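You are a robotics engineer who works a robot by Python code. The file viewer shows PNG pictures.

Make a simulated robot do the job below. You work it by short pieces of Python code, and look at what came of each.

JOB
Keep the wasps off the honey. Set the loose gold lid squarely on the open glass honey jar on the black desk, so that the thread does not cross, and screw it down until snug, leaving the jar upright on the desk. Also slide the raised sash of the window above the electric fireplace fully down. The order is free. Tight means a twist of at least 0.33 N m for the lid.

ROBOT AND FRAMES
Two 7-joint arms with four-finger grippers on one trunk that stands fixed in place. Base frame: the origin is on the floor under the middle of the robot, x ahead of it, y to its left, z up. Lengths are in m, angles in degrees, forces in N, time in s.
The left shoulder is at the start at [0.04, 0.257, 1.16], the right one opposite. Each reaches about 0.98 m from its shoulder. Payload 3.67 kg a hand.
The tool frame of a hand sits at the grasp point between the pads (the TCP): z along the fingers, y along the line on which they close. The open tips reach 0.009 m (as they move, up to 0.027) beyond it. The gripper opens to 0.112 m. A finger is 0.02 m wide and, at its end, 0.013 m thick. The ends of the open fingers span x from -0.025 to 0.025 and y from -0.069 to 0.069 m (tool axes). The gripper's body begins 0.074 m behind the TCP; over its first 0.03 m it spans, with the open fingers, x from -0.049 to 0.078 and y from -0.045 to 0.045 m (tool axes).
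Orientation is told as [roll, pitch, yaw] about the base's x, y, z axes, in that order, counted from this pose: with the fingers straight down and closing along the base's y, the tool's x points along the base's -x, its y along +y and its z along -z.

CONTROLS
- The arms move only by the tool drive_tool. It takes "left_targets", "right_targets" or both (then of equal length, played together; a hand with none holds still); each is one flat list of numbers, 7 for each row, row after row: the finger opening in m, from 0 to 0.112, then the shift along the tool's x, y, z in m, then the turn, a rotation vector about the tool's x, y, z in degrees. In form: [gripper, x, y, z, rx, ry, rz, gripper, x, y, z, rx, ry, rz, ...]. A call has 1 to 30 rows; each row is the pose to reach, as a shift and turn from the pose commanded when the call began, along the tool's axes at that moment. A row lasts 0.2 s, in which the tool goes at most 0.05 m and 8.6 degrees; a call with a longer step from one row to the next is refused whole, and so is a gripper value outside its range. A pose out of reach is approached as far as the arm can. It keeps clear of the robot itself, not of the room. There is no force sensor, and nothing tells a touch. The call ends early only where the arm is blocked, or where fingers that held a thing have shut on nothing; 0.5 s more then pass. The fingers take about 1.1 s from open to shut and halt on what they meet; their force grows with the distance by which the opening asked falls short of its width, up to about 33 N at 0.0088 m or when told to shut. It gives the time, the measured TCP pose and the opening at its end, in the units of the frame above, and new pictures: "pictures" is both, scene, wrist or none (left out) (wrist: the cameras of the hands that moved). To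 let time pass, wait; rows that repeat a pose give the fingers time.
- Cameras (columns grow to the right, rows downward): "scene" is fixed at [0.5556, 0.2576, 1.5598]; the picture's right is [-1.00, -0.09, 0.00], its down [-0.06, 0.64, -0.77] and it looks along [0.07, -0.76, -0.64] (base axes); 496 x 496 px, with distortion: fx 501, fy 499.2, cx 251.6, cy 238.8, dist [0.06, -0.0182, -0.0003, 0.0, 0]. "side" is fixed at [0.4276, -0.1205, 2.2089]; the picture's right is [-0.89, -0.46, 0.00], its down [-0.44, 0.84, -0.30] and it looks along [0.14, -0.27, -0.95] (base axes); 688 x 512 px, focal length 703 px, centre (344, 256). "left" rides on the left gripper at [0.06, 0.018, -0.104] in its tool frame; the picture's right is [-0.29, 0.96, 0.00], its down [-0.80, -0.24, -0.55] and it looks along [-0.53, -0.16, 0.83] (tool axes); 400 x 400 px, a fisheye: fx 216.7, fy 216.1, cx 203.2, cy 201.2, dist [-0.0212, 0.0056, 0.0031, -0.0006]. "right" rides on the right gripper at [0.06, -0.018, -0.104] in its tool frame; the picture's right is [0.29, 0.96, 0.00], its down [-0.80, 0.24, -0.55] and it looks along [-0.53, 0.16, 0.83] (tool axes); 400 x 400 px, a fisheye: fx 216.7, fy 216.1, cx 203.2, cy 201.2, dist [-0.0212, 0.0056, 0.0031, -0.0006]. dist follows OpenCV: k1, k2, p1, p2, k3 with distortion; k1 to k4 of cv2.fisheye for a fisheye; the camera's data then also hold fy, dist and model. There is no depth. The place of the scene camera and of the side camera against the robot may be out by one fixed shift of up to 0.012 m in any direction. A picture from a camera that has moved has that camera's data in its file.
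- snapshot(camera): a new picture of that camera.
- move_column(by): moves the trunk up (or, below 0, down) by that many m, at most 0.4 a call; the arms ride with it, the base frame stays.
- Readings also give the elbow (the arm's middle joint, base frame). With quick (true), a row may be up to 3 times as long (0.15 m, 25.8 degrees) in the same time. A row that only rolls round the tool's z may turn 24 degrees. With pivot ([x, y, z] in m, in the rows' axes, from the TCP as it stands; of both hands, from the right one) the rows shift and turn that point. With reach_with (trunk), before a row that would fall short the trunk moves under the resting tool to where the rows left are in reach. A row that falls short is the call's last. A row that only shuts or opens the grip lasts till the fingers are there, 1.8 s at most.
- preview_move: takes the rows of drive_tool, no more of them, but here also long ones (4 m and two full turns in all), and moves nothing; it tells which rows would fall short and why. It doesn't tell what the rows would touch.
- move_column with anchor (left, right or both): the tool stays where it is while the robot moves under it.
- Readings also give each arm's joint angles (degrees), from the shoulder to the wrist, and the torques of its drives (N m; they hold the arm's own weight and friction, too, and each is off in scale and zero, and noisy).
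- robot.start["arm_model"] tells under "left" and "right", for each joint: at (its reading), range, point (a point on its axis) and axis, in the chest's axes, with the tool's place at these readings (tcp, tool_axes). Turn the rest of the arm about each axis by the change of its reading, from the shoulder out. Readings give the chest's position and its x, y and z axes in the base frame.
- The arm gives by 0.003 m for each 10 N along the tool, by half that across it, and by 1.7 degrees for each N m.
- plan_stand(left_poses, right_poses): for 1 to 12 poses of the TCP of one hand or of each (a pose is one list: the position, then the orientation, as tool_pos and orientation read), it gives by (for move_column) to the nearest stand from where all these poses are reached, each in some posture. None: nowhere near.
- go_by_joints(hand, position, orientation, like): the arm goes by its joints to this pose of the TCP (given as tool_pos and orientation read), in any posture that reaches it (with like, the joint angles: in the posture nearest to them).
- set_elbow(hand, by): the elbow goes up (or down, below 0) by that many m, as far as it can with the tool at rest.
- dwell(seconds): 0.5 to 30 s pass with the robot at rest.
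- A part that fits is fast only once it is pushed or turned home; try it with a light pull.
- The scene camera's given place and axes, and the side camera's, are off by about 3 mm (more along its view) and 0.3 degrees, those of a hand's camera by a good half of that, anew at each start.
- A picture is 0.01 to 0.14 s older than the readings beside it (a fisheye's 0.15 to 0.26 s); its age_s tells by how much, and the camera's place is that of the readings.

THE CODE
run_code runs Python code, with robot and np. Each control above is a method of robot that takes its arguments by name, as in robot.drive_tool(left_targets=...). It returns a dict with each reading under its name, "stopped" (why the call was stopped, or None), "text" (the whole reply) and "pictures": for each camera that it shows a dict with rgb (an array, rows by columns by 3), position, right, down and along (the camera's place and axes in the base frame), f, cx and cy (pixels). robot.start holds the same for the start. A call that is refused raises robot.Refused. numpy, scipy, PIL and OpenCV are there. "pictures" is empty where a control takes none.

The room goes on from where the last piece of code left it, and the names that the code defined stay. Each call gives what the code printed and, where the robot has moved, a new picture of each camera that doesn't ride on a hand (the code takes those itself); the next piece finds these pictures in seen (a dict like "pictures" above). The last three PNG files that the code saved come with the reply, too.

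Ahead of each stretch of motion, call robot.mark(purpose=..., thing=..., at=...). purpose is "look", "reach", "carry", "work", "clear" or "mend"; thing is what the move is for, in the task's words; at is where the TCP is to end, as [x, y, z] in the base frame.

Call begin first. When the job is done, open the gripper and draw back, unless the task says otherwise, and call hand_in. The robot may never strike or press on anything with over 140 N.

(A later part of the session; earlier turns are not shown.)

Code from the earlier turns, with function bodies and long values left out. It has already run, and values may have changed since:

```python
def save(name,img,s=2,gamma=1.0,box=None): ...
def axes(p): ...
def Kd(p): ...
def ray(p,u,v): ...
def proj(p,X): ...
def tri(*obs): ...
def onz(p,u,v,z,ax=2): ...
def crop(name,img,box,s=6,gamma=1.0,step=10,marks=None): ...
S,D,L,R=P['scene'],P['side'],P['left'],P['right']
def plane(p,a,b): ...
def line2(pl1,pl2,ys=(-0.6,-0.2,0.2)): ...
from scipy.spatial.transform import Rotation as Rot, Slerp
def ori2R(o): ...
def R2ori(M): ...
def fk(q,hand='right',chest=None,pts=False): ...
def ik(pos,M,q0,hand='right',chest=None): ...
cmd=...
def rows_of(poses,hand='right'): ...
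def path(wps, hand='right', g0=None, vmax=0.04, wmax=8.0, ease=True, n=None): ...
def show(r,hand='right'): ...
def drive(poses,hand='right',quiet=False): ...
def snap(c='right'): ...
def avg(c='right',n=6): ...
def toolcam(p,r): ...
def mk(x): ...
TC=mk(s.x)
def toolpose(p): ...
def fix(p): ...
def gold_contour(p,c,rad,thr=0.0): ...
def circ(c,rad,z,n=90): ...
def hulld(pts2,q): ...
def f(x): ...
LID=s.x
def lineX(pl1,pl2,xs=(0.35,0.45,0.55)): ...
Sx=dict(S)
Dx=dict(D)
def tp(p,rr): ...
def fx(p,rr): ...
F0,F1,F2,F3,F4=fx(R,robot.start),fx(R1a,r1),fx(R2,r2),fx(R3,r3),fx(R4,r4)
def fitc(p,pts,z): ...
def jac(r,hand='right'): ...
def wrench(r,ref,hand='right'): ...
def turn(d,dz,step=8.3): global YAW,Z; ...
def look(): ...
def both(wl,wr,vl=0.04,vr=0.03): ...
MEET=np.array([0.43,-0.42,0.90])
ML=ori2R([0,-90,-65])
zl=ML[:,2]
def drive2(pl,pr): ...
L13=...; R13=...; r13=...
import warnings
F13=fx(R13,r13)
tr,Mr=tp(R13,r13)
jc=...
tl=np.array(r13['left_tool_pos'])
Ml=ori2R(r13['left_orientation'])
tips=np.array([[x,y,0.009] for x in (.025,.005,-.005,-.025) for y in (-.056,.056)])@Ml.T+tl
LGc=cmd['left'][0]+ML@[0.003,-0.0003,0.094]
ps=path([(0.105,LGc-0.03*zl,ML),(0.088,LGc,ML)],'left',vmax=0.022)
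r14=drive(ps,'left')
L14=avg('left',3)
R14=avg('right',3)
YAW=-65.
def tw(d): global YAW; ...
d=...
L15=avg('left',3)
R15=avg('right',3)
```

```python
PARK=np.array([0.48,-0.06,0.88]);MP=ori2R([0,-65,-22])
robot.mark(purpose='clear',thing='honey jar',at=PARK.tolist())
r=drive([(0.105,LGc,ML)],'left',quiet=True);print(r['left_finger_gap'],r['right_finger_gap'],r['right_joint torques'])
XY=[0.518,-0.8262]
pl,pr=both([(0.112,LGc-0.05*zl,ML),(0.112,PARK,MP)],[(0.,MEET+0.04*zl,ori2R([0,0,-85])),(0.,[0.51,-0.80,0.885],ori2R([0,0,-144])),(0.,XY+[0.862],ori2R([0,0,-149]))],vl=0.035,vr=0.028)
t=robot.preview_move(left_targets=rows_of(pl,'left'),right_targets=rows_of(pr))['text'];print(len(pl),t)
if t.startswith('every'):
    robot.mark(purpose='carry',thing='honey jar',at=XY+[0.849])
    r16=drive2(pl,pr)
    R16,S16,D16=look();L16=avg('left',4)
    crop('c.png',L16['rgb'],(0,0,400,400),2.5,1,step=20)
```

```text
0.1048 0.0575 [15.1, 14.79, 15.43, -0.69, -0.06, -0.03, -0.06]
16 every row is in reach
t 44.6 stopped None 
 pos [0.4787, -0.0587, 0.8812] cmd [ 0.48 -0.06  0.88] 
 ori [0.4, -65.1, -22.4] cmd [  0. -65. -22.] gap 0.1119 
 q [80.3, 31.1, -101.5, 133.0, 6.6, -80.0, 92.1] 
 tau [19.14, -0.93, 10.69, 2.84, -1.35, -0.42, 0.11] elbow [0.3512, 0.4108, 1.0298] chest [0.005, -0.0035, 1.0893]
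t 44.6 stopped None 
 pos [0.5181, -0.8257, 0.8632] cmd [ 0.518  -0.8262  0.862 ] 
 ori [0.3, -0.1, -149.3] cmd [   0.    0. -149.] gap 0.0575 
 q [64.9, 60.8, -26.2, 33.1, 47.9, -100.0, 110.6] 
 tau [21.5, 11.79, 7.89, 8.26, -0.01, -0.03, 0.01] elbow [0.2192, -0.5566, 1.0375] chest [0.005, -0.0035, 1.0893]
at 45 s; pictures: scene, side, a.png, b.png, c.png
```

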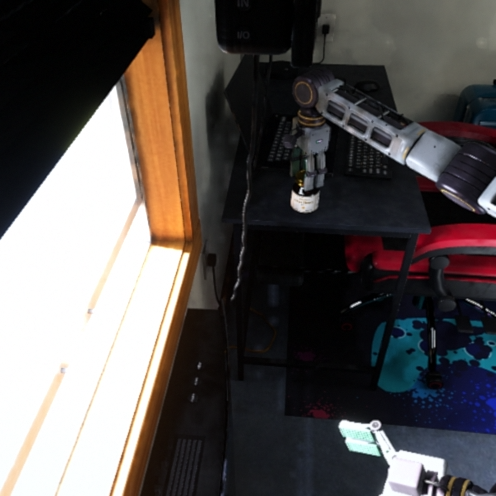

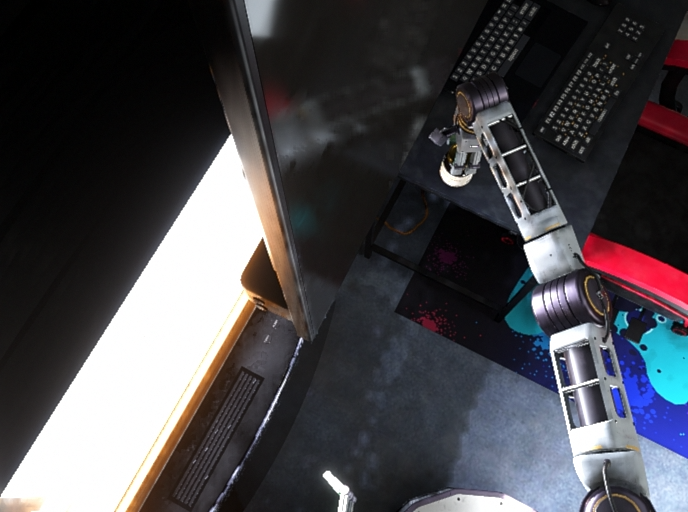

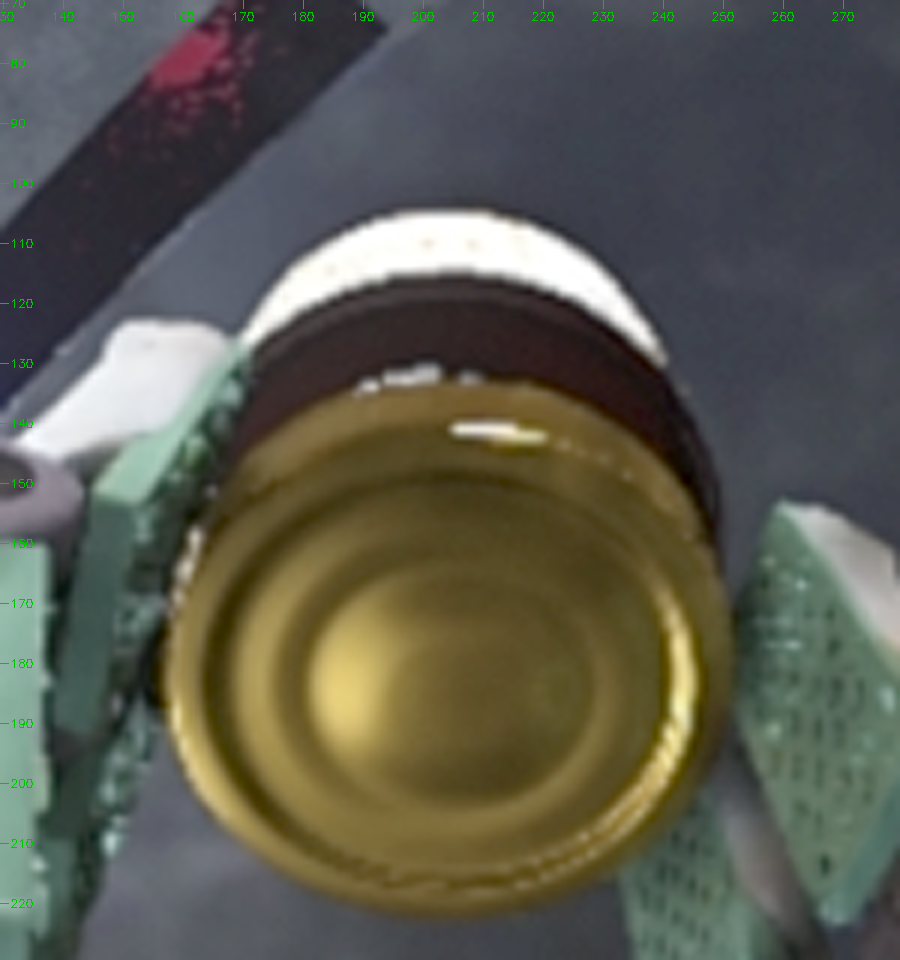

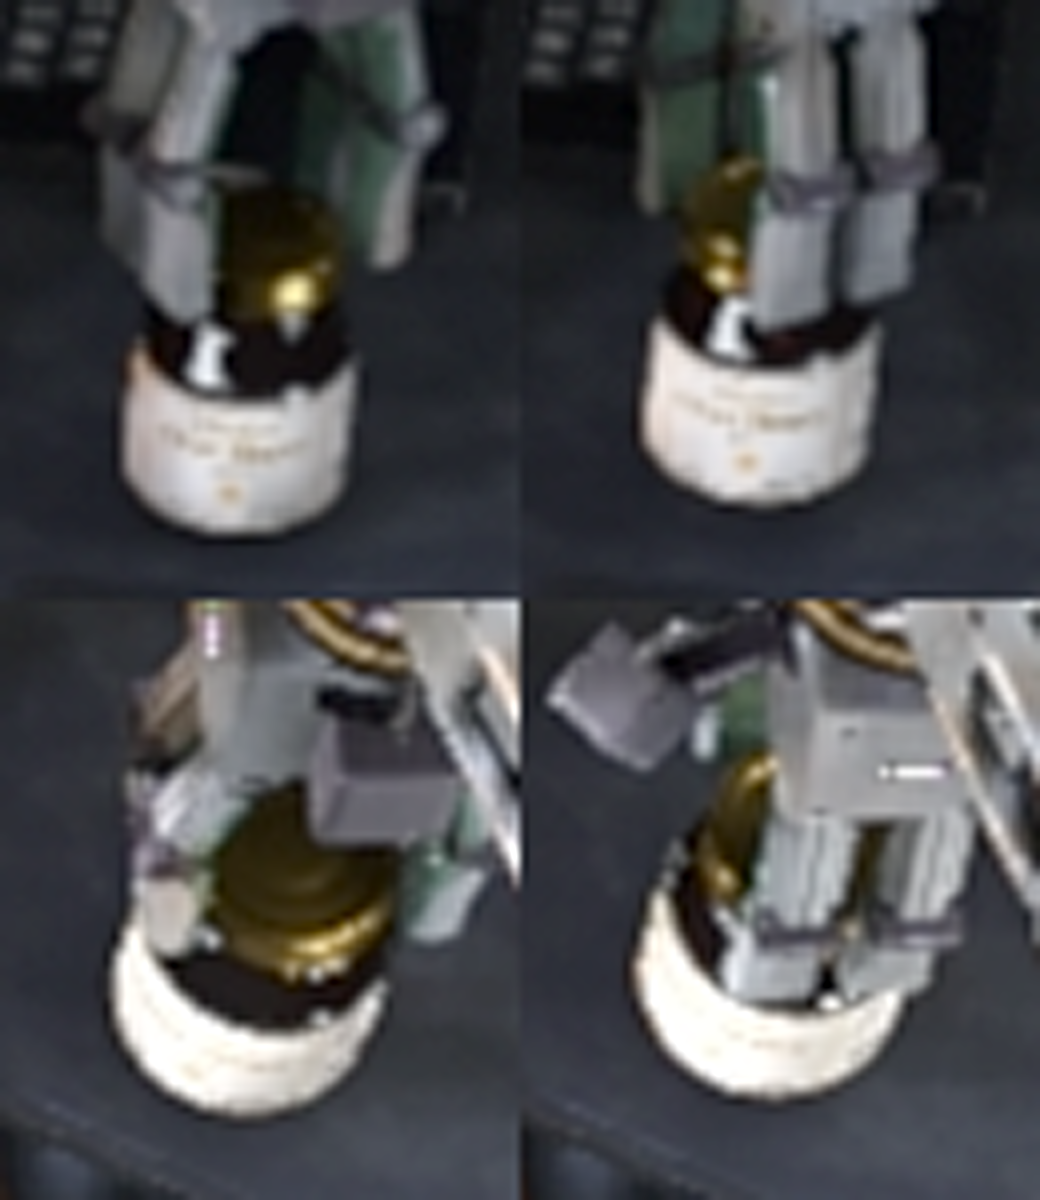

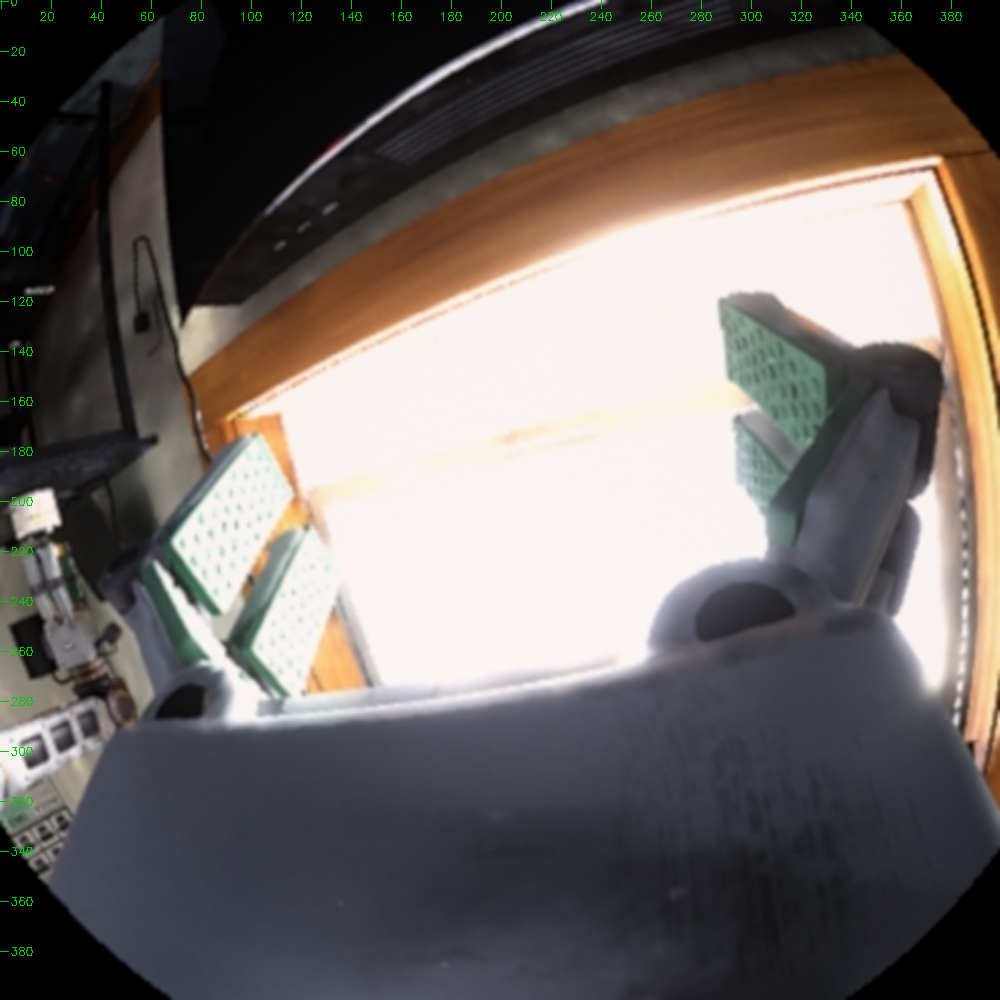

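```python
Mz=ori2R([0,0,-149])
r17=drive([(0.,XY+[z],Mz) for z in (0.857,0.8525,0.8495,0.8475,0.8462)])
F=wrench(r17,r16);print(F)
if F[2]<-3.5:
    robot.mark(purpose='clear',thing='honey jar',at=XY+[0.92])
    r=drive([(0.085,XY+[0.8462],Mz)])
def avgf(c,n):
    ps=[snap(c) for _ in range(n)];p=dict(ps[-1]);p['f32']=np.mean([q['rgb'] for q in ps],0);p['rgb']=p['f32'].round().astype(np.uint8);return p
def hi(p,lo=200,top=255):
    return (np.clip((p['f32']-lo)/(top-lo),0,1)*255).astype(np.uint8)
L17=avgf('left',10);S17=avgf('scene',10);D17=avgf('side',8)
crop('a.png',hi(L17,190),(110,120,310,230),5)
crop('b.png',hi(S17,200),(20,270,150,420),7)
crop('c.png',hi(D17,235),(0,100,330,512),2.5,step=20)
```

```text
t 46.0 stopped None 
 pos [0.5183, -0.8275, 0.8497] cmd [ 0.518  -0.8262  0.8462] 
 ori [0.0, 0.1, -149.2] cmd [   0.    0. -149.] gap 0.0575 
 q [63.9, 60.4, -25.8, 32.0, 48.2, -98.6, 110.1] 
 tau [20.64, 10.18, 6.77, 6.43, -0.17, 0.05, -0.05] elbow [0.2175, -0.552, 1.0364] chest [0.0047, -0.003, 1.0894]
[-0.   -0.69 -4.66  0.06]
t 47.1 stopped None 
 pos [0.5187, -0.8269, 0.8483] cmd [ 0.518  -0.8262  0.8462] 
 ori [-0.1, 0.1, -149.2] cmd [   0.    0. -149.] gap 0.0853 
 q [63.9, 60.3, -25.8, 31.8, 48.2, -98.5, 110.1] 
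 tau [20.18, 10.48, 6.38, 6.79, -0.09, 0.1, -0.04] elbow [0.2175, -0.552, 1.0364] chest [0.0047, -0.0022, 1.0901]
at 47 s; pictures: scene, side, a.png, b.png, c.png
```

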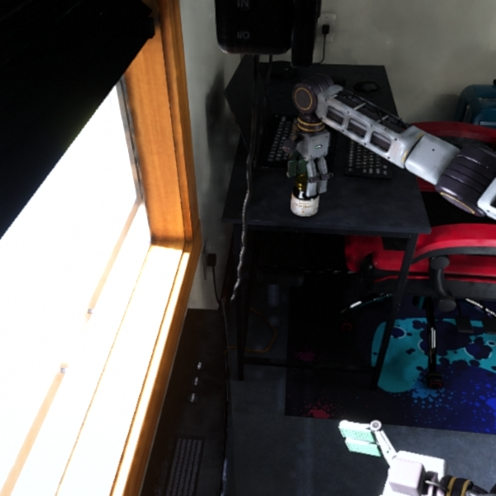

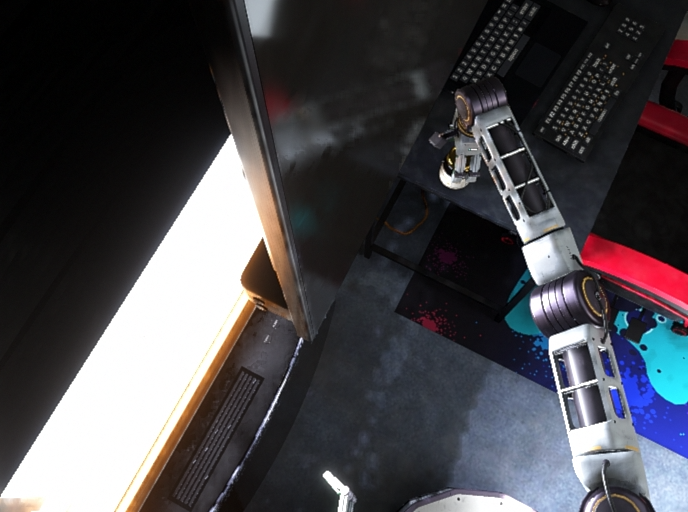

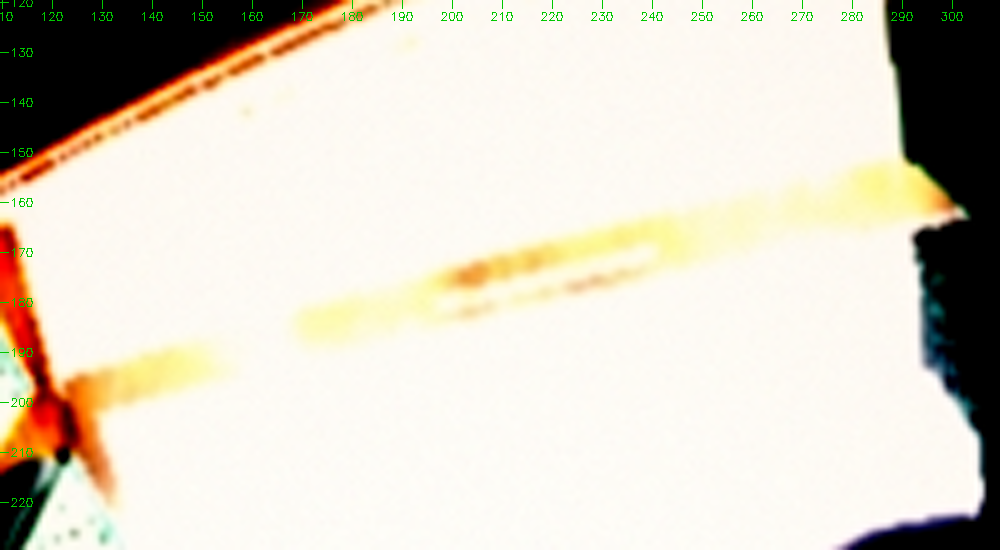

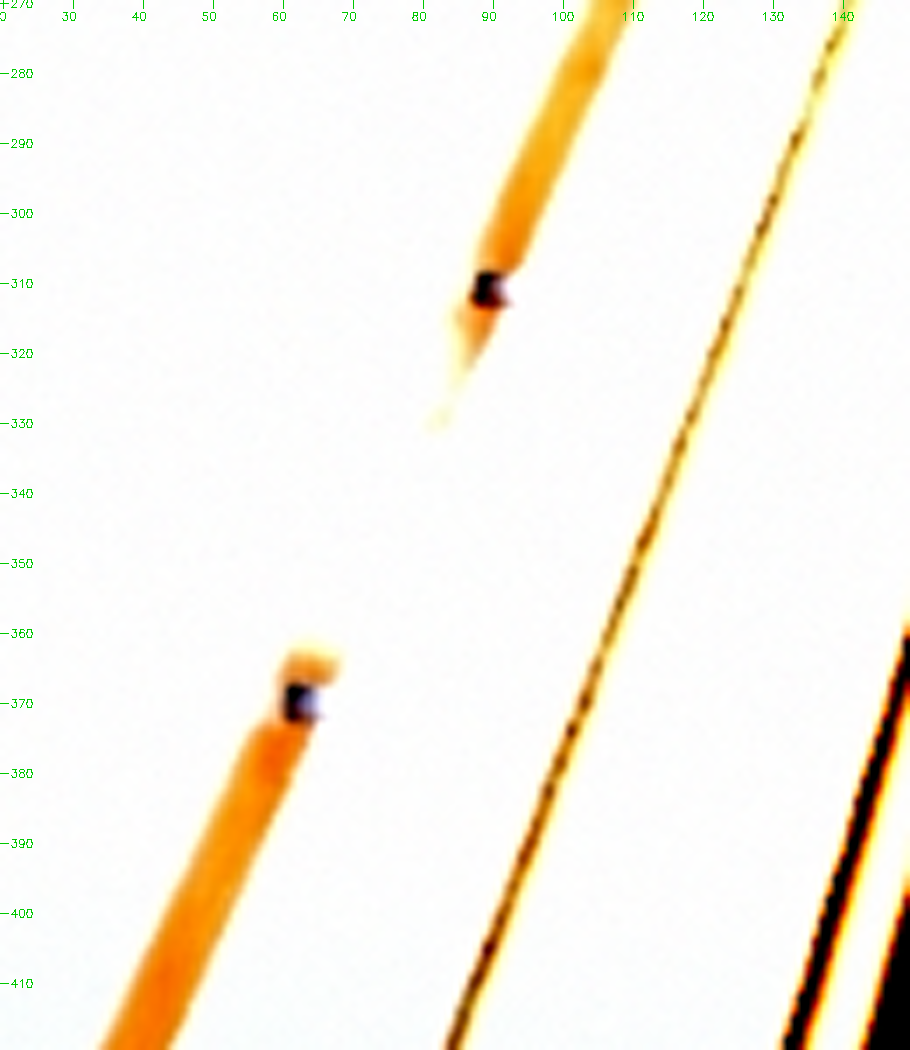

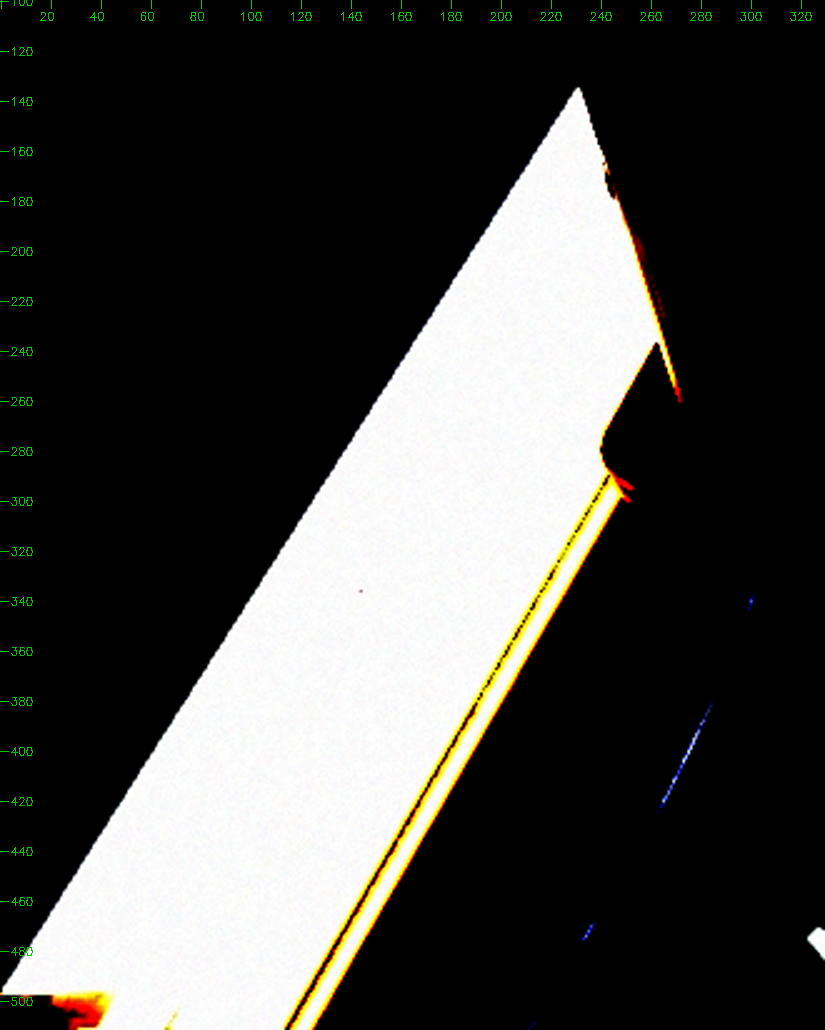

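```python
Ss=dict(S);Ss['position']=S['position']-S['right']*LID[5]*1000/501*1.35-S['down']*(-3.6)/499*1.35
Ds=dict(D);Ds['position']=D['position']-D['right']*2/703*1.58-D['down']*3.3/703*1.58
print(Ss['position']-S['position'],Ds['position']-D['position'])
for nm,SS,DD in (('rot',Sx,Dx),('shift',Ss,Ds)):
    print(nm)
    print(' rail bottom',line2(plane(SS,(109.5,271),(43,419)),plane(L17,(135,192),(285,152)),ys=(-0.4,-0.23,-0.1)))
    print(' rail top',line2(plane(SS,(103,271),(34,419)),plane(L17,(135,199.5),(285,164.5)),ys=(-0.4,-0.23,-0.1)))
    print(' posts',tri((SS,89,310.5),(L17,200,179.3)),tri((SS,62,370),(L17,240,170.3)),tri((SS,89,310.5),(DD,144,336)),tri((SS,62,370),(DD,144,336)))
    print(' outer',line2(plane(SS,(189,253),(122,494)),plane(L17,(130,142.3),(180,120)),ys=(-0.4,-0.23)))
    print(' inner',line2(plane(SS,(181.5,252),(110.5,494)),plane(L17,(130,146),(180,123)),ys=(-0.4,-0.23)))
    print(' back',line2(plane(SS,(150,245),(55,495)),plane(L17,(159,141.7),(191.5,128.3)),ys=(-0.4,-0.23)))
    print(' corner',tri((SS,150,243),(L17,112,165),(L13,304,52)),'railcorner',tri((SS,143.5,203),(L17,122,196),(L13,313,92)))
print('handle ends',[(x,onz(L17,197,180,x,0),onz(L17,241,170,x,0)) for x in (0.85,0.87,0.89)])
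crop('a.png',hi(L17,225),(180,150,260,200),12)
crop('b.png',L17['rgb'],(280,30,400,330),4,2)
crop('c.png',S17['rgb'],(90,60,210,270),5,1)
```

```text
[ 0.0053485  0.0067783 -0.0074546] [ 0.00725002 -0.00418826  0.00225989]
rot
 rail bottom [array([ 0.9001, -0.4   ,  0.8741]), array([ 0.8992, -0.23  ,  0.8742]), array([ 0.8986, -0.1   ,  0.8743])]
 rail top [array([ 0.8986, -0.4   ,  0.9012]), array([ 0.8975, -0.23  ,  0.9023]), array([ 0.8966, -0.1   ,  0.9031])]
 posts (array([ 0.8966, -0.3049,  0.8905]), [0.0007, 0.0007]) (array([ 0.8947, -0.1822,  0.8923]), [0.0004, 0.0004]) (array([ 0.8284, -0.1767,  1.0447]), [0.0097, 0.0097]) (array([ 0.8936, -0.1819,  0.8921]), [0.0012, 0.0012])
 outer [array([ 0.7947, -0.4   ,  0.7362]), array([ 0.7917, -0.23  ,  0.7425])]
 inner [array([ 0.8118, -0.4   ,  0.7406]), array([ 0.8094, -0.23  ,  0.7438])]
 back [array([ 0.8935, -0.4   ,  0.7453]), array([ 0.8921, -0.23  ,  0.7468])]
 corner (array([ 0.8929, -0.6556,  0.7494]), [0.0041, 0.0022, 0.0029]) railcorner (array([ 0.8923, -0.65  ,  0.8739]), [0.0009, 0.0007, 0.0015])
shift
 rail bottom [array([ 0.9001, -0.4   ,  0.8741]), array([ 0.8995, -0.23  ,  0.8742]), array([ 0.8991, -0.1   ,  0.8743])]
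 rail top [array([ 0.8986, -0.4   ,  0.9012]), array([ 0.8977, -0.23  ,  0.9023]), array([ 0.8971, -0.1   ,  0.9032])]
 posts (array([ 0.8967, -0.3025,  0.8895]), [0.0016, 0.0016]) (array([ 0.8953, -0.1799,  0.8913]), [0.003, 0.003]) (array([ 0.8336, -0.1774,  1.035 ]), [0.0095, 0.0095]) (array([ 0.898 , -0.182 ,  0.8831]), [0.0017, 0.0017])
 outer [array([ 0.7952, -0.4   ,  0.736 ]), array([ 0.7927, -0.23  ,  0.7422])]
 inner [array([ 0.8123, -0.4   ,  0.7405]), array([ 0.8103, -0.23  ,  0.7435])]
 back [array([ 0.8937, -0.4   ,  0.7452]), array([ 0.8926, -0.23  ,  0.7467])]
 corner (array([ 0.8923, -0.6543,  0.7492]), [0.0053, 0.0025, 0.0035]) railcorner (array([ 0.8917, -0.6484,  0.8733]), [0.0026, 0.0006, 0.0024])
handle ends [(0.85, array([ 0.85  , -0.286 ,  0.8885]), array([ 0.85  , -0.164 ,  0.8907])), (0.87, array([ 0.87  , -0.2981,  0.8891]), array([ 0.87  , -0.171 ,  0.8914])), (0.89, array([ 0.89  , -0.3102,  0.8898]), array([ 0.89  , -0.178 ,  0.8922]))]
at 47 s; pictures: a.png, b.png, c.png
```

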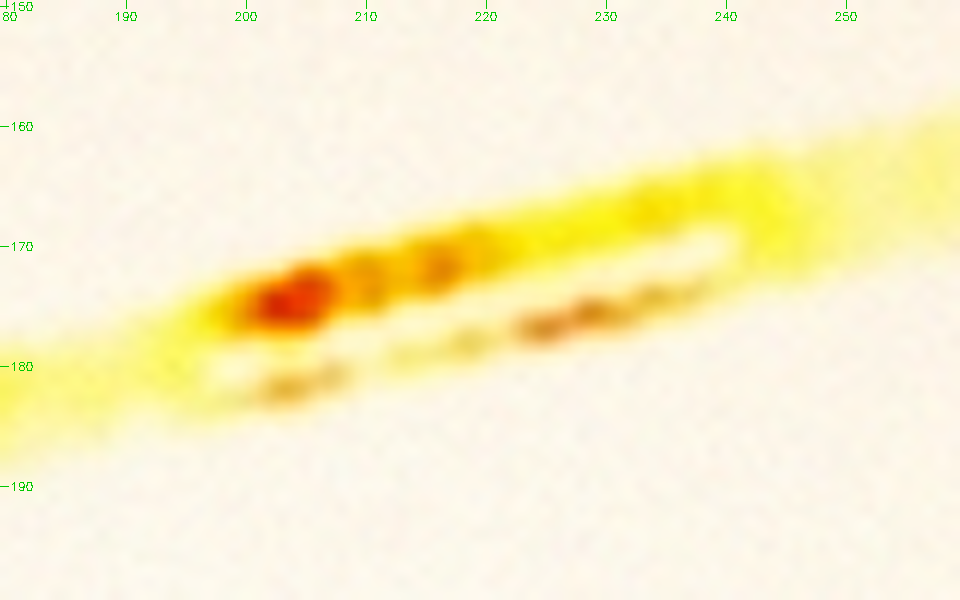

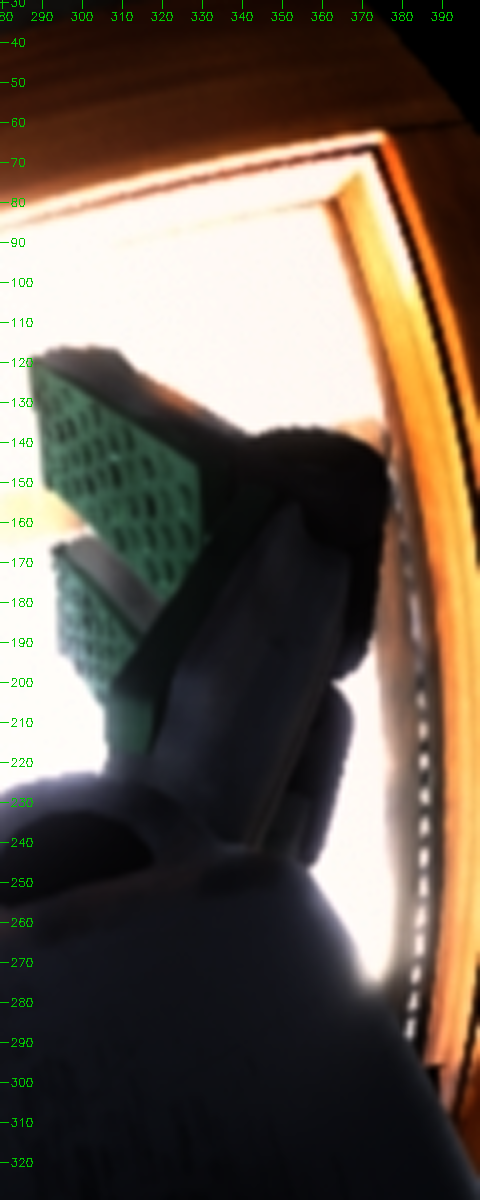

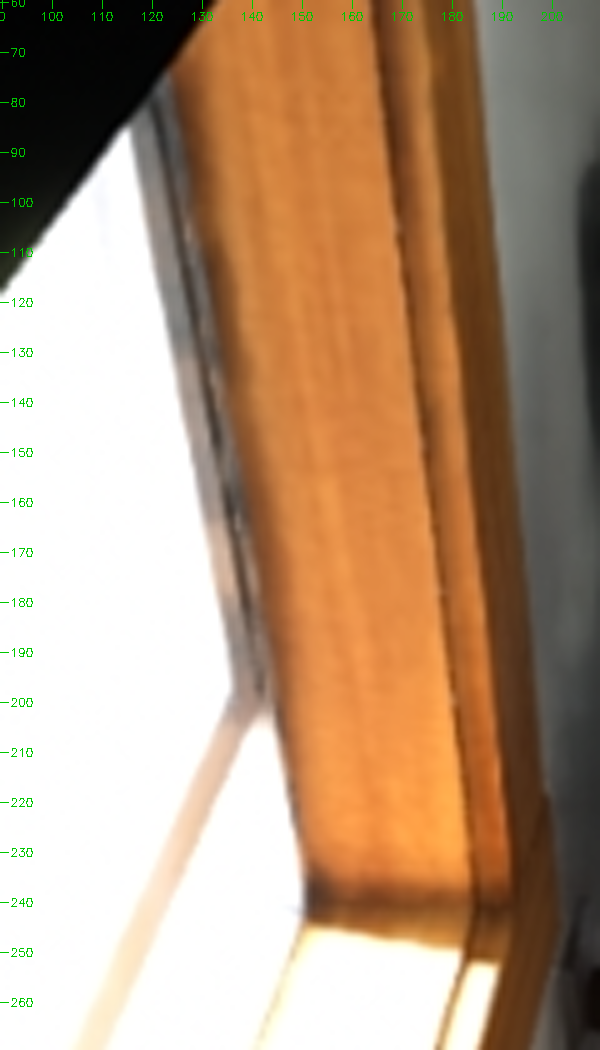

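```python
cabS=np.array([(256,55),(254,100),(251,150),(248,170),(248,190),(244,215),(244,240),(239,262),(238,282),(232,300)],float)
cabS=np.vstack([np.linspace(a,b,20) for a,b in zip(cabS[:-1],cabS[1:])])
CAB=[]
for p,u,v in [(L14,350,238),(L14,347,190),(L14,343,150),(L14,336,110),(L14,320,75),(L14,308,45),(L13,308,110),(L13,296,80),(F0,178,278),(F0,170,240)]:
    best=min((tri((Ss,a,b),(p,u,v)) for a,b in cabS),key=lambda t:t[1][0]);print(best);CAB.append(best[0])
print(onz(Ss,256,55,1.37),onz(Ss,270,55,1.37))
CAB=np.array(CAB+[onz(Ss,256,55,1.35),onz(Ss,270,55,1.35)]);CAB=CAB[np.argsort(CAB[:,2])];CABd=np.vstack([np.linspace(a,b,10) for a,b in zip(CAB[:-1],CAB[1:])])
def MW(down): return Rot.from_euler('y',-(90-down),degrees=True).as_matrix()@ori2R([0,0,-90])
def segd(a,b,X):
    t=np.clip((X-a)@(b-a)/((b-a)@(b-a)),0,1);return np.linalg.norm(X-a-t[:,None]*(b-a),axis=1).min()
wps=[(0.085,[0.515,-0.822,0.90],Mz),(0.08,[0.45,-0.55,0.95],ori2R([0,0,-100])),(0.06,[0.50,-0.33,0.96],MW(70)),(0.05,[0.63,-0.255,0.965],MW(50)),(0.04,[0.79,-0.243,0.965],MW(35))]
ps=path(wps,vmax=0.04)
ext=[(0,[0.865,-0.243,0.94],MW(35)),(0,[0.865,-0.243,0.86],MW(35)),(0,[0.865,-0.243,0.78],MW(35))]
print(len(ps),robot.preview_move(right_targets=rows_of(ps+ext))['text'])
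q=np.array(r17['right_joint angles'])
for g,p,M in ps+ext:
    p=np.array(p);q,e=ik(p,M,q,'right',r17['chest position']);o=fk(q,'right',r17['chest position'],True)[2]
    print(p.round(2),q.round(0),round(e,1),o[3][0].round(2),'cable: forearm %.3f hand %.3f'%(segd(o[3][0],o[5][0],CABd),segd(o[5][0],p,CABd)))
```

```text
(array([ 0.6364, -0.4335,  1.0258]), [0.0001, 0.0001])
(array([ 0.6408, -0.4554,  0.9467]), [0.0003, 0.0003])
(array([ 0.6489, -0.47  ,  0.8914]), [0.0001, 0.0001])
(array([ 0.6557, -0.4832,  0.8387]), [0.0003, 0.0003])
(array([ 0.6599, -0.5057,  0.7919]), [0.0004, 0.0004])
(array([ 0.666 , -0.5194,  0.7475]), [0.0003, 0.0003])
(array([ 0.6542, -0.481 ,  0.8591]), [0.0001, 0.0001])
(array([ 0.6585, -0.5013,  0.8065]), [0.0002, 0.0002])
(array([ 0.6393, -0.4459,  0.9674]), [0.0002, 0.0002])
(array([ 0.6525, -0.468 ,  0.8707]), [0.0003, 0.0003])
[ 0.6018 -0.2351  1.37  ] [ 0.588  -0.2363  1.37  ]
26 every row is in reach
[ 0.52 -0.83  0.87] [  67.   60.  -27.   30.   46. -100.  109.] 0.0 [ 0.23 -0.55  1.04] cable: forearm 0.370 hand 0.358
[ 0.52 -0.82  0.9 ] [  69.   61.  -27.   33.   46. -103.  110.] 0.0 [ 0.22 -0.56  1.05] cable: forearm 0.375 hand 0.364
[ 0.51 -0.81  0.91] [  65.   63.  -26.   40.   50. -106.  108.] 0.0 [ 0.21 -0.56  1.04] cable: forearm 0.380 hand 0.359
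[ 0.5  -0.79  0.92] [  57.   67.  -23.   51.   56. -108.  108.] 0.0 [ 0.18 -0.58  1.03] cable: forearm 0.381 hand 0.346
[ 0.49 -0.76  0.93] [  47.   72.  -19.   63.   65. -109.  109.] 0.0 [ 0.15 -0.59  1.03] cable: forearm 0.372 hand 0.327
[ 0.48 -0.72  0.94] [  37.   78.  -17.   74.   75. -107.  112.] 0.0 [ 0.11 -0.6   1.05] cable: forearm 0.349 hand 0.302
[ 0.47 -0.67  0.94] [  31.   87.  -18.   84.   86. -102.  113.] 0.0 [ 0.08 -0.61  1.08] cable: forearm 0.320 hand 0.276
[ 0.46 -0.63  0.94] [ 30.  93. -22.  93.  93. -98. 114.] 0.0 [ 0.06 -0.61  1.11] cable: forearm 0.293 hand 0.251
[ 0.45 -0.59  0.95] [ 30.  96. -23. 100.  96. -96. 114.] 0.0 [ 0.05 -0.61  1.12] cable: forearm 0.267 hand 0.230
[ 0.45 -0.55  0.95] [ 31.  95. -23. 105.  96. -97. 113.] 0.0 [ 0.06 -0.61  1.12] cable: forearm 0.244 hand 0.213
[ 0.45 -0.51  0.95] [ 31.  96. -23. 111.  97. -93. 117.] 0.0 [ 0.05 -0.61  1.13] cable: forearm 0.230 hand 0.198
[ 0.46 -0.48  0.95] [ 32.  94. -22. 116.  95. -92. 121.] 0.0 [ 0.06 -0.61  1.12] cable: forearm 0.218 hand 0.186
[ 0.46 -0.44  0.96] [ 33.  89. -21. 120.  91. -93. 125.] 0.0 [ 0.07 -0.61  1.09] cable: forearm 0.207 hand 0.177
[ 0.47 -0.4   0.96] [ 36.  83. -22. 123.  85. -96. 129.] 0.0 [ 0.1  -0.6   1.06] cable: forearm 0.201 hand 0.173
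[ 0.48 -0.37  0.96] [ 40.  76. -24. 125.  80. -98. 132.] 0.0 [ 0.12 -0.6   1.04] cable: forearm 0.200 hand 0.174
[ 0.5  -0.34  0.96] [ 43.  71. -26. 126.  75. -99. 134.] 0.0 [ 0.15 -0.59  1.02] cable: forearm 0.200 hand 0.178
[ 0.51 -0.32  0.96] [ 45.  67. -29. 127.  70. -98. 135.] 0.0 [ 0.17 -0.58  1.  ] cable: forearm 0.203 hand 0.181
[ 0.54 -0.29  0.96] [ 47.  62. -32. 126.  63. -97. 136.] 0.0 [ 0.19 -0.56  0.99] cable: forearm 0.200 hand 0.180
[ 0.57 -0.27  0.96] [ 50.  57. -35. 123.  56. -95. 136.] 0.0 [ 0.21 -0.54  0.98] cable: forearm 0.192 hand 0.175
[ 0.61 -0.26  0.96] [ 51.  53. -38. 119.  50. -92. 135.] 0.0 [ 0.23 -0.53  0.97] cable: forearm 0.184 hand 0.171
[ 0.64 -0.25  0.96] [ 52.  50. -40. 115.  45. -87. 134.] 0.0 [ 0.24 -0.51  0.96] cable: forearm 0.175 hand 0.165
[ 0.68 -0.25  0.96] [ 53.  48. -42. 110.  41. -83. 133.] 0.0 [ 0.26 -0.5   0.96] cable: forearm 0.164 hand 0.159
[ 0.71 -0.25  0.96] [ 55.  45. -43. 105.  37. -79. 132.] 0.0 [ 0.27 -0.49  0.96] cable: forearm 0.155 hand 0.154
[ 0.75 -0.24  0.96] [ 56.  42. -44.  99.  34. -74. 130.] 0.0 [ 0.28 -0.47  0.95] cable: forearm 0.149 hand 0.150
[ 0.78 -0.24  0.96] [ 57.  39. -45.  95.  31. -70. 129.] 0.0 [ 0.29 -0.46  0.95] cable: forearm 0.144 hand 0.149
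[ 0.79 -0.24  0.96] [ 58.  38. -45.  92.  30. -68. 129.] 0.0 [ 0.3  -0.46  0.95] cable: forearm 0.142 hand 0.149
[ 0.86 -0.24  0.94] [ 63.  29. -47.  73.  30. -59. 123.] 0.0 [ 0.33 -0.41  0.96] cable: forearm 0.134 hand 0.168
[ 0.86 -0.24  0.86] [ 57.  29. -49.  70.  26. -52. 126.] 0.0 [ 0.32 -0.41  0.94] cable: forearm 0.163 hand 0.197
[ 0.86 -0.24  0.78] [ 53.  27. -50.  65.  22. -44. 128.] 0.0 [ 0.31 -0.39  0.91] cable: forearm 0.182 hand 0.216
at 47 s; pictures: scene, side
```

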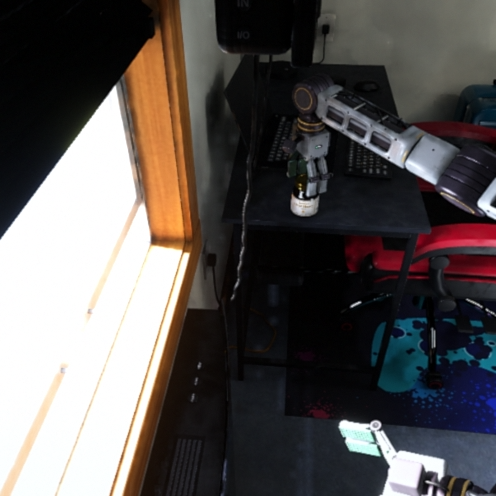

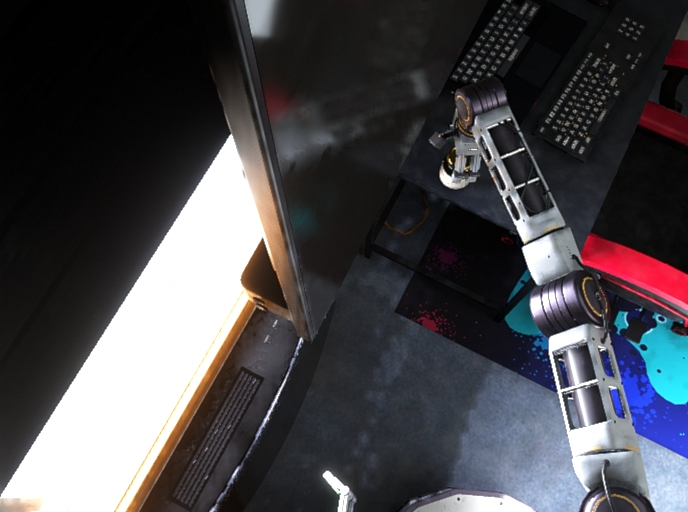

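```python
wps=[(0.085,[0.515,-0.822,0.90],Mz),(0.07,[0.45,-0.55,0.95],ori2R([0,0,-100])),(0.04,[0.50,-0.34,0.96],MW(70)),(0.015,[0.63,-0.26,0.965],MW(50)),(0.0,[0.80,-0.243,0.965],MW(35))]
ps=path(wps,vmax=0.042)
robot.mark(purpose='reach',thing='raised sash of the window',at=[0.865,-0.243,0.93])
r18=drive(ps)
R18=avgf('right',6);L18=avgf('left',6);S18=avgf('scene',6);D18=avgf('side',4)
crop('a.png',R18['rgb'],(0,0,400,400),2.5,2,step=20)
a=np.hstack([S['rgb'][160:225,275:340],S18['rgb'][160:225,275:340]]);b=np.hstack([D['rgb'][135:200,425:490],D18['rgb'][135:200,425:490]])
save('b.png',np.vstack([a,b]),8,0.7)
crop('c.png',L18['rgb'],(0,100,320,300),3.5,1.5,step=20)
```

```text
t 52.6 stopped None 
 pos [0.8023, -0.2427, 0.967] cmd [ 0.8   -0.243  0.965] 
 ori [54.7, -0.2, -90.2] cmd [ 55.   0. -90.] gap 0.0001 
 q [59.8, 37.7, -46.7, 90.2, 31.0, -67.7, 128.7] 
 tau [26.94, 2.96, 13.55, 5.53, -0.78, 1.24, -0.01] elbow [0.3053, -0.452, 0.9638] chest [0.0057, -0.0015, 1.0897]
at 53 s; pictures: scene, side, a.png, b.png, c.png
```

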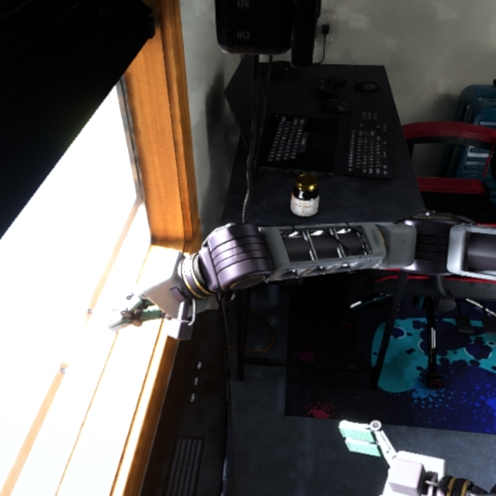

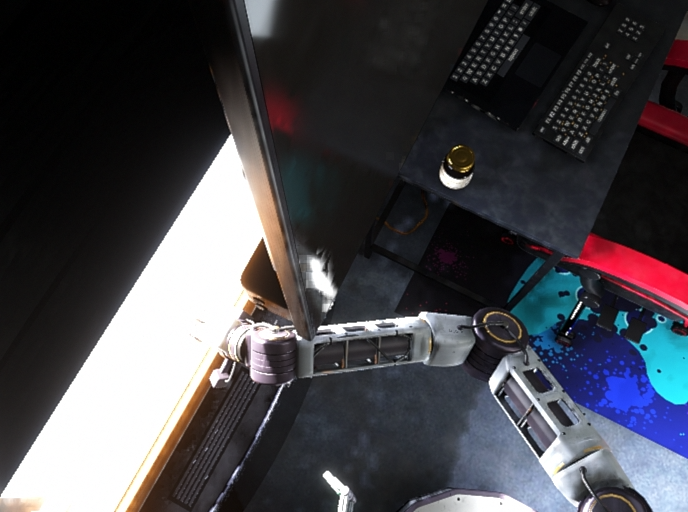

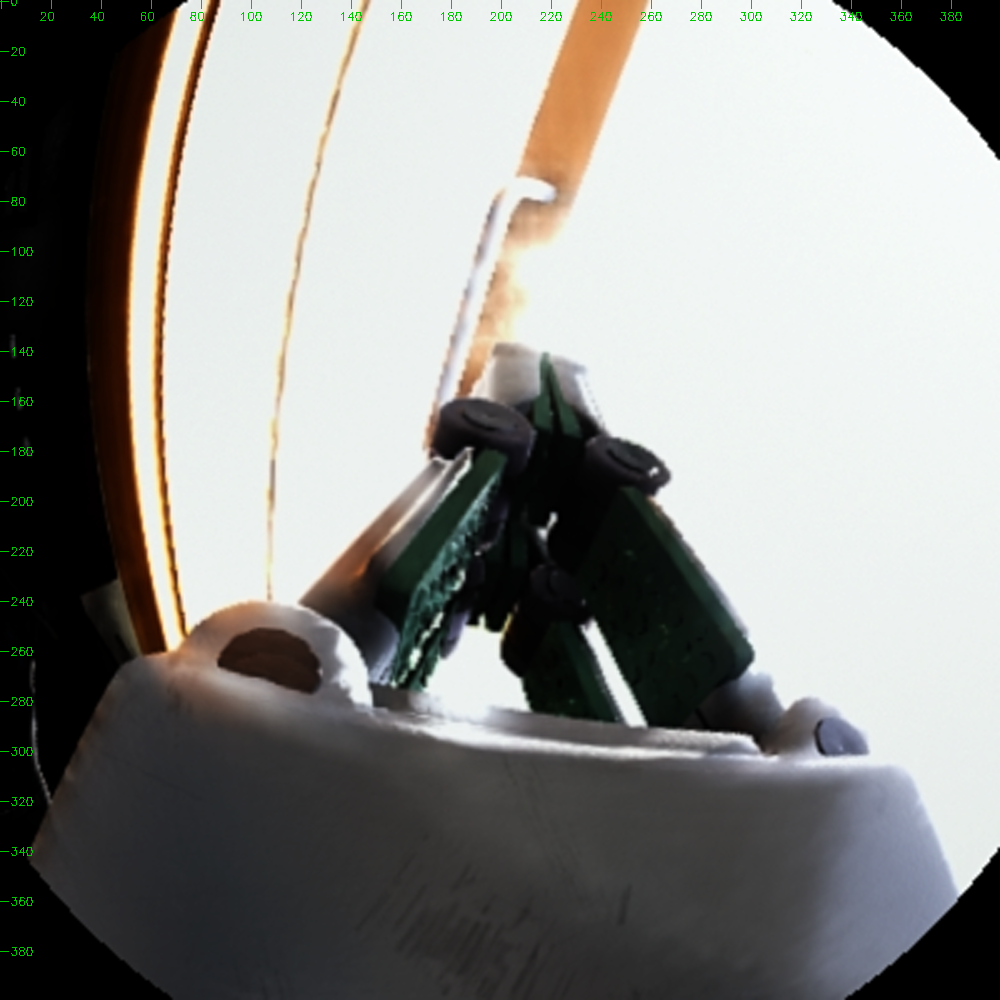

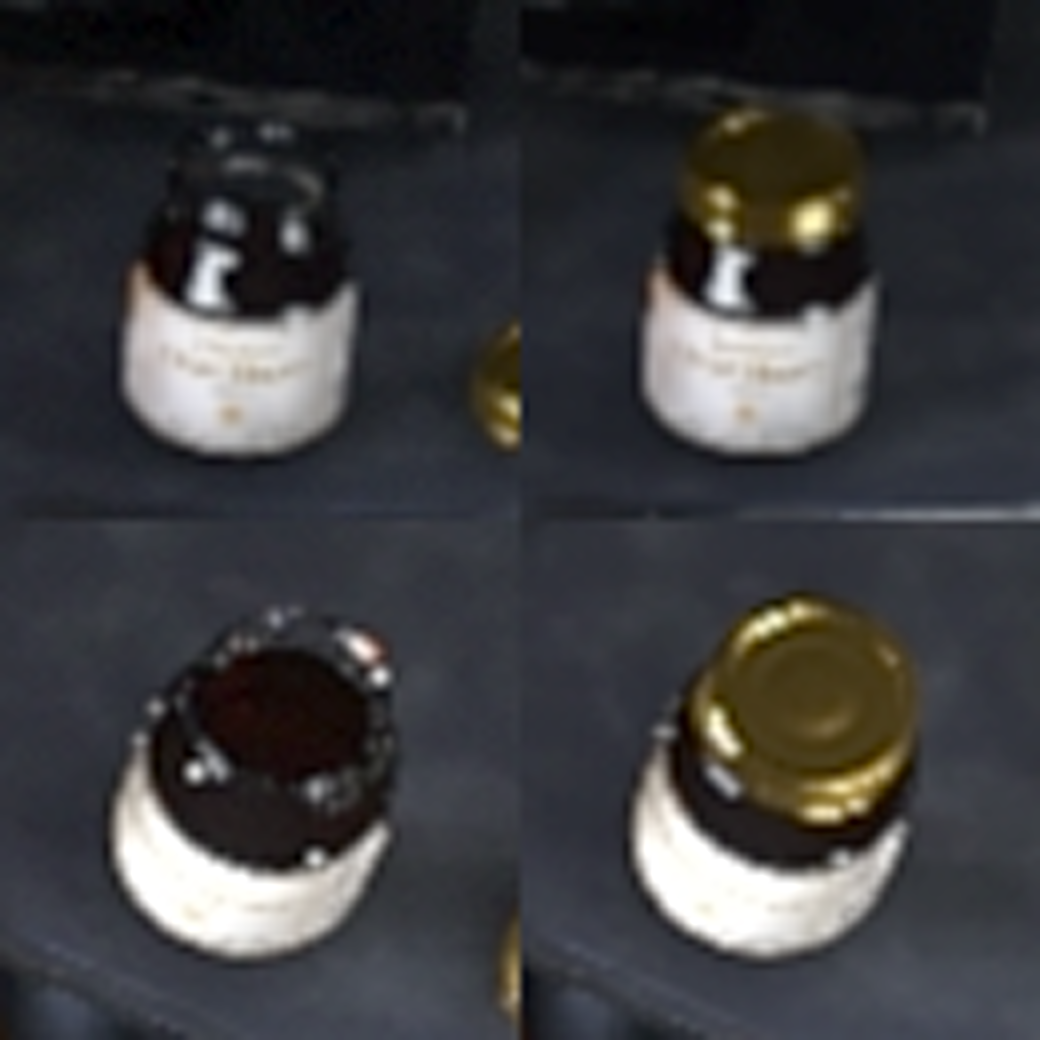

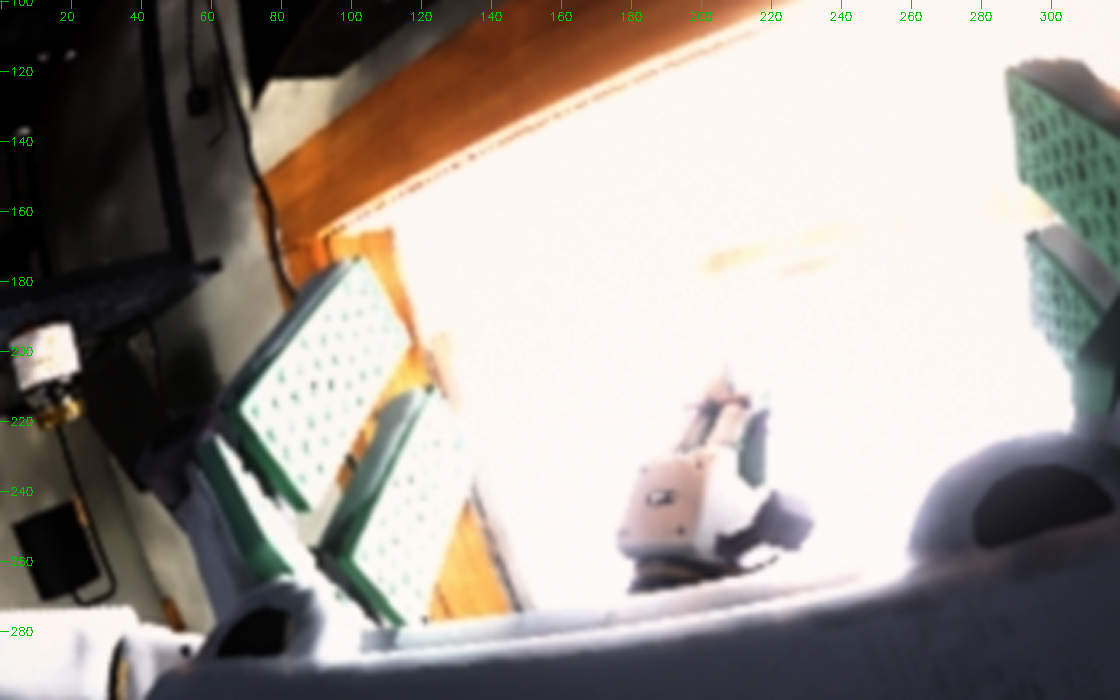

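```python
F18=fx(R18,r18);print(tp(R18,r18)[0])
crop('a.png',R18['rgb'],(150,40,270,200),7,2)
print('bar',line2(plane(F18,(196,95),(180,150)),plane(L17,(200,179.3),(238,170.8)),ys=(-0.28,-0.2)))
print('post',tri((F18,220,76),(Sx,62,370),(L17,240,170.3)))
print('rail bot',line2(plane(F18,(231,2),(208,66)),plane(L17,(135,192),(285,152)),ys=(-0.2,-0.1)))
print('rail top',line2(plane(F18,(256,2),(233,68)),plane(L17,(135,199.5),(285,164.5)),ys=(-0.2,-0.1)))
print('sill back',[onz(F18,u,v,0.746) for u,v in ((145,2),(119,105),(108,200))])
print('sill inner',[onz(F18,u,v,0.746) for u,v in ((85,2),(65,120),(68,215))])
for u,v in [(218,141),(198,137),(196,143),(191,156),(233.5,146),(241,172),(192,169),(176,166)]: print((u,v),onz(TC,u,v,0.025,0),onz(TC,u,v,0.029,0))
```

```text
[ 0.80280029 -0.24181127  0.96634277]
bar [array([ 0.8758, -0.28  ,  0.8897]), array([ 0.8733, -0.2   ,  0.8913])]
post (array([ 0.8942, -0.1803,  0.8941]), [0.0029, 0.0005, 0.0026])
rail bot [array([ 0.9014, -0.2   ,  0.8742]), array([ 0.9017, -0.1   ,  0.8743])]
rail top [array([ 0.9023, -0.2   ,  0.9028]), array([ 0.8989, -0.1   ,  0.9033])]
sill back [array([ 0.8931, -0.0938,  0.746 ]), array([ 0.895, -0.252,  0.746]), array([ 0.8939, -0.4249,  0.746 ])]
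sill inner [array([ 0.809 , -0.1161,  0.746 ]), array([ 0.8107, -0.2661,  0.746 ]), array([ 0.8103, -0.4227,  0.746 ])]
(218, 141) [0.025  0.0006 0.0228] [ 0.029  -0.0016  0.0087]
(198, 137) [ 0.025  -0.0118  0.019 ] [ 0.029  -0.0126  0.0054]
(196, 143) [ 0.025  -0.0125  0.0071] [ 0.029  -0.0133 -0.0052]
(191, 156) [ 0.025  -0.0141 -0.0128] [ 0.029  -0.0147 -0.0229]
(233.5, 146) [0.025  0.0105 0.0223] [0.029  0.0072 0.0083]
(241, 172) [ 0.025   0.0093 -0.0148] [ 0.029   0.0061 -0.0246]
(192, 169) [ 0.025  -0.013  -0.0258] [ 0.029  -0.0137 -0.0344]
(176, 166) [ 0.025  -0.0193 -0.0269] [ 0.029  -0.0193 -0.0353]
at 53 s; pictures: a.png
```

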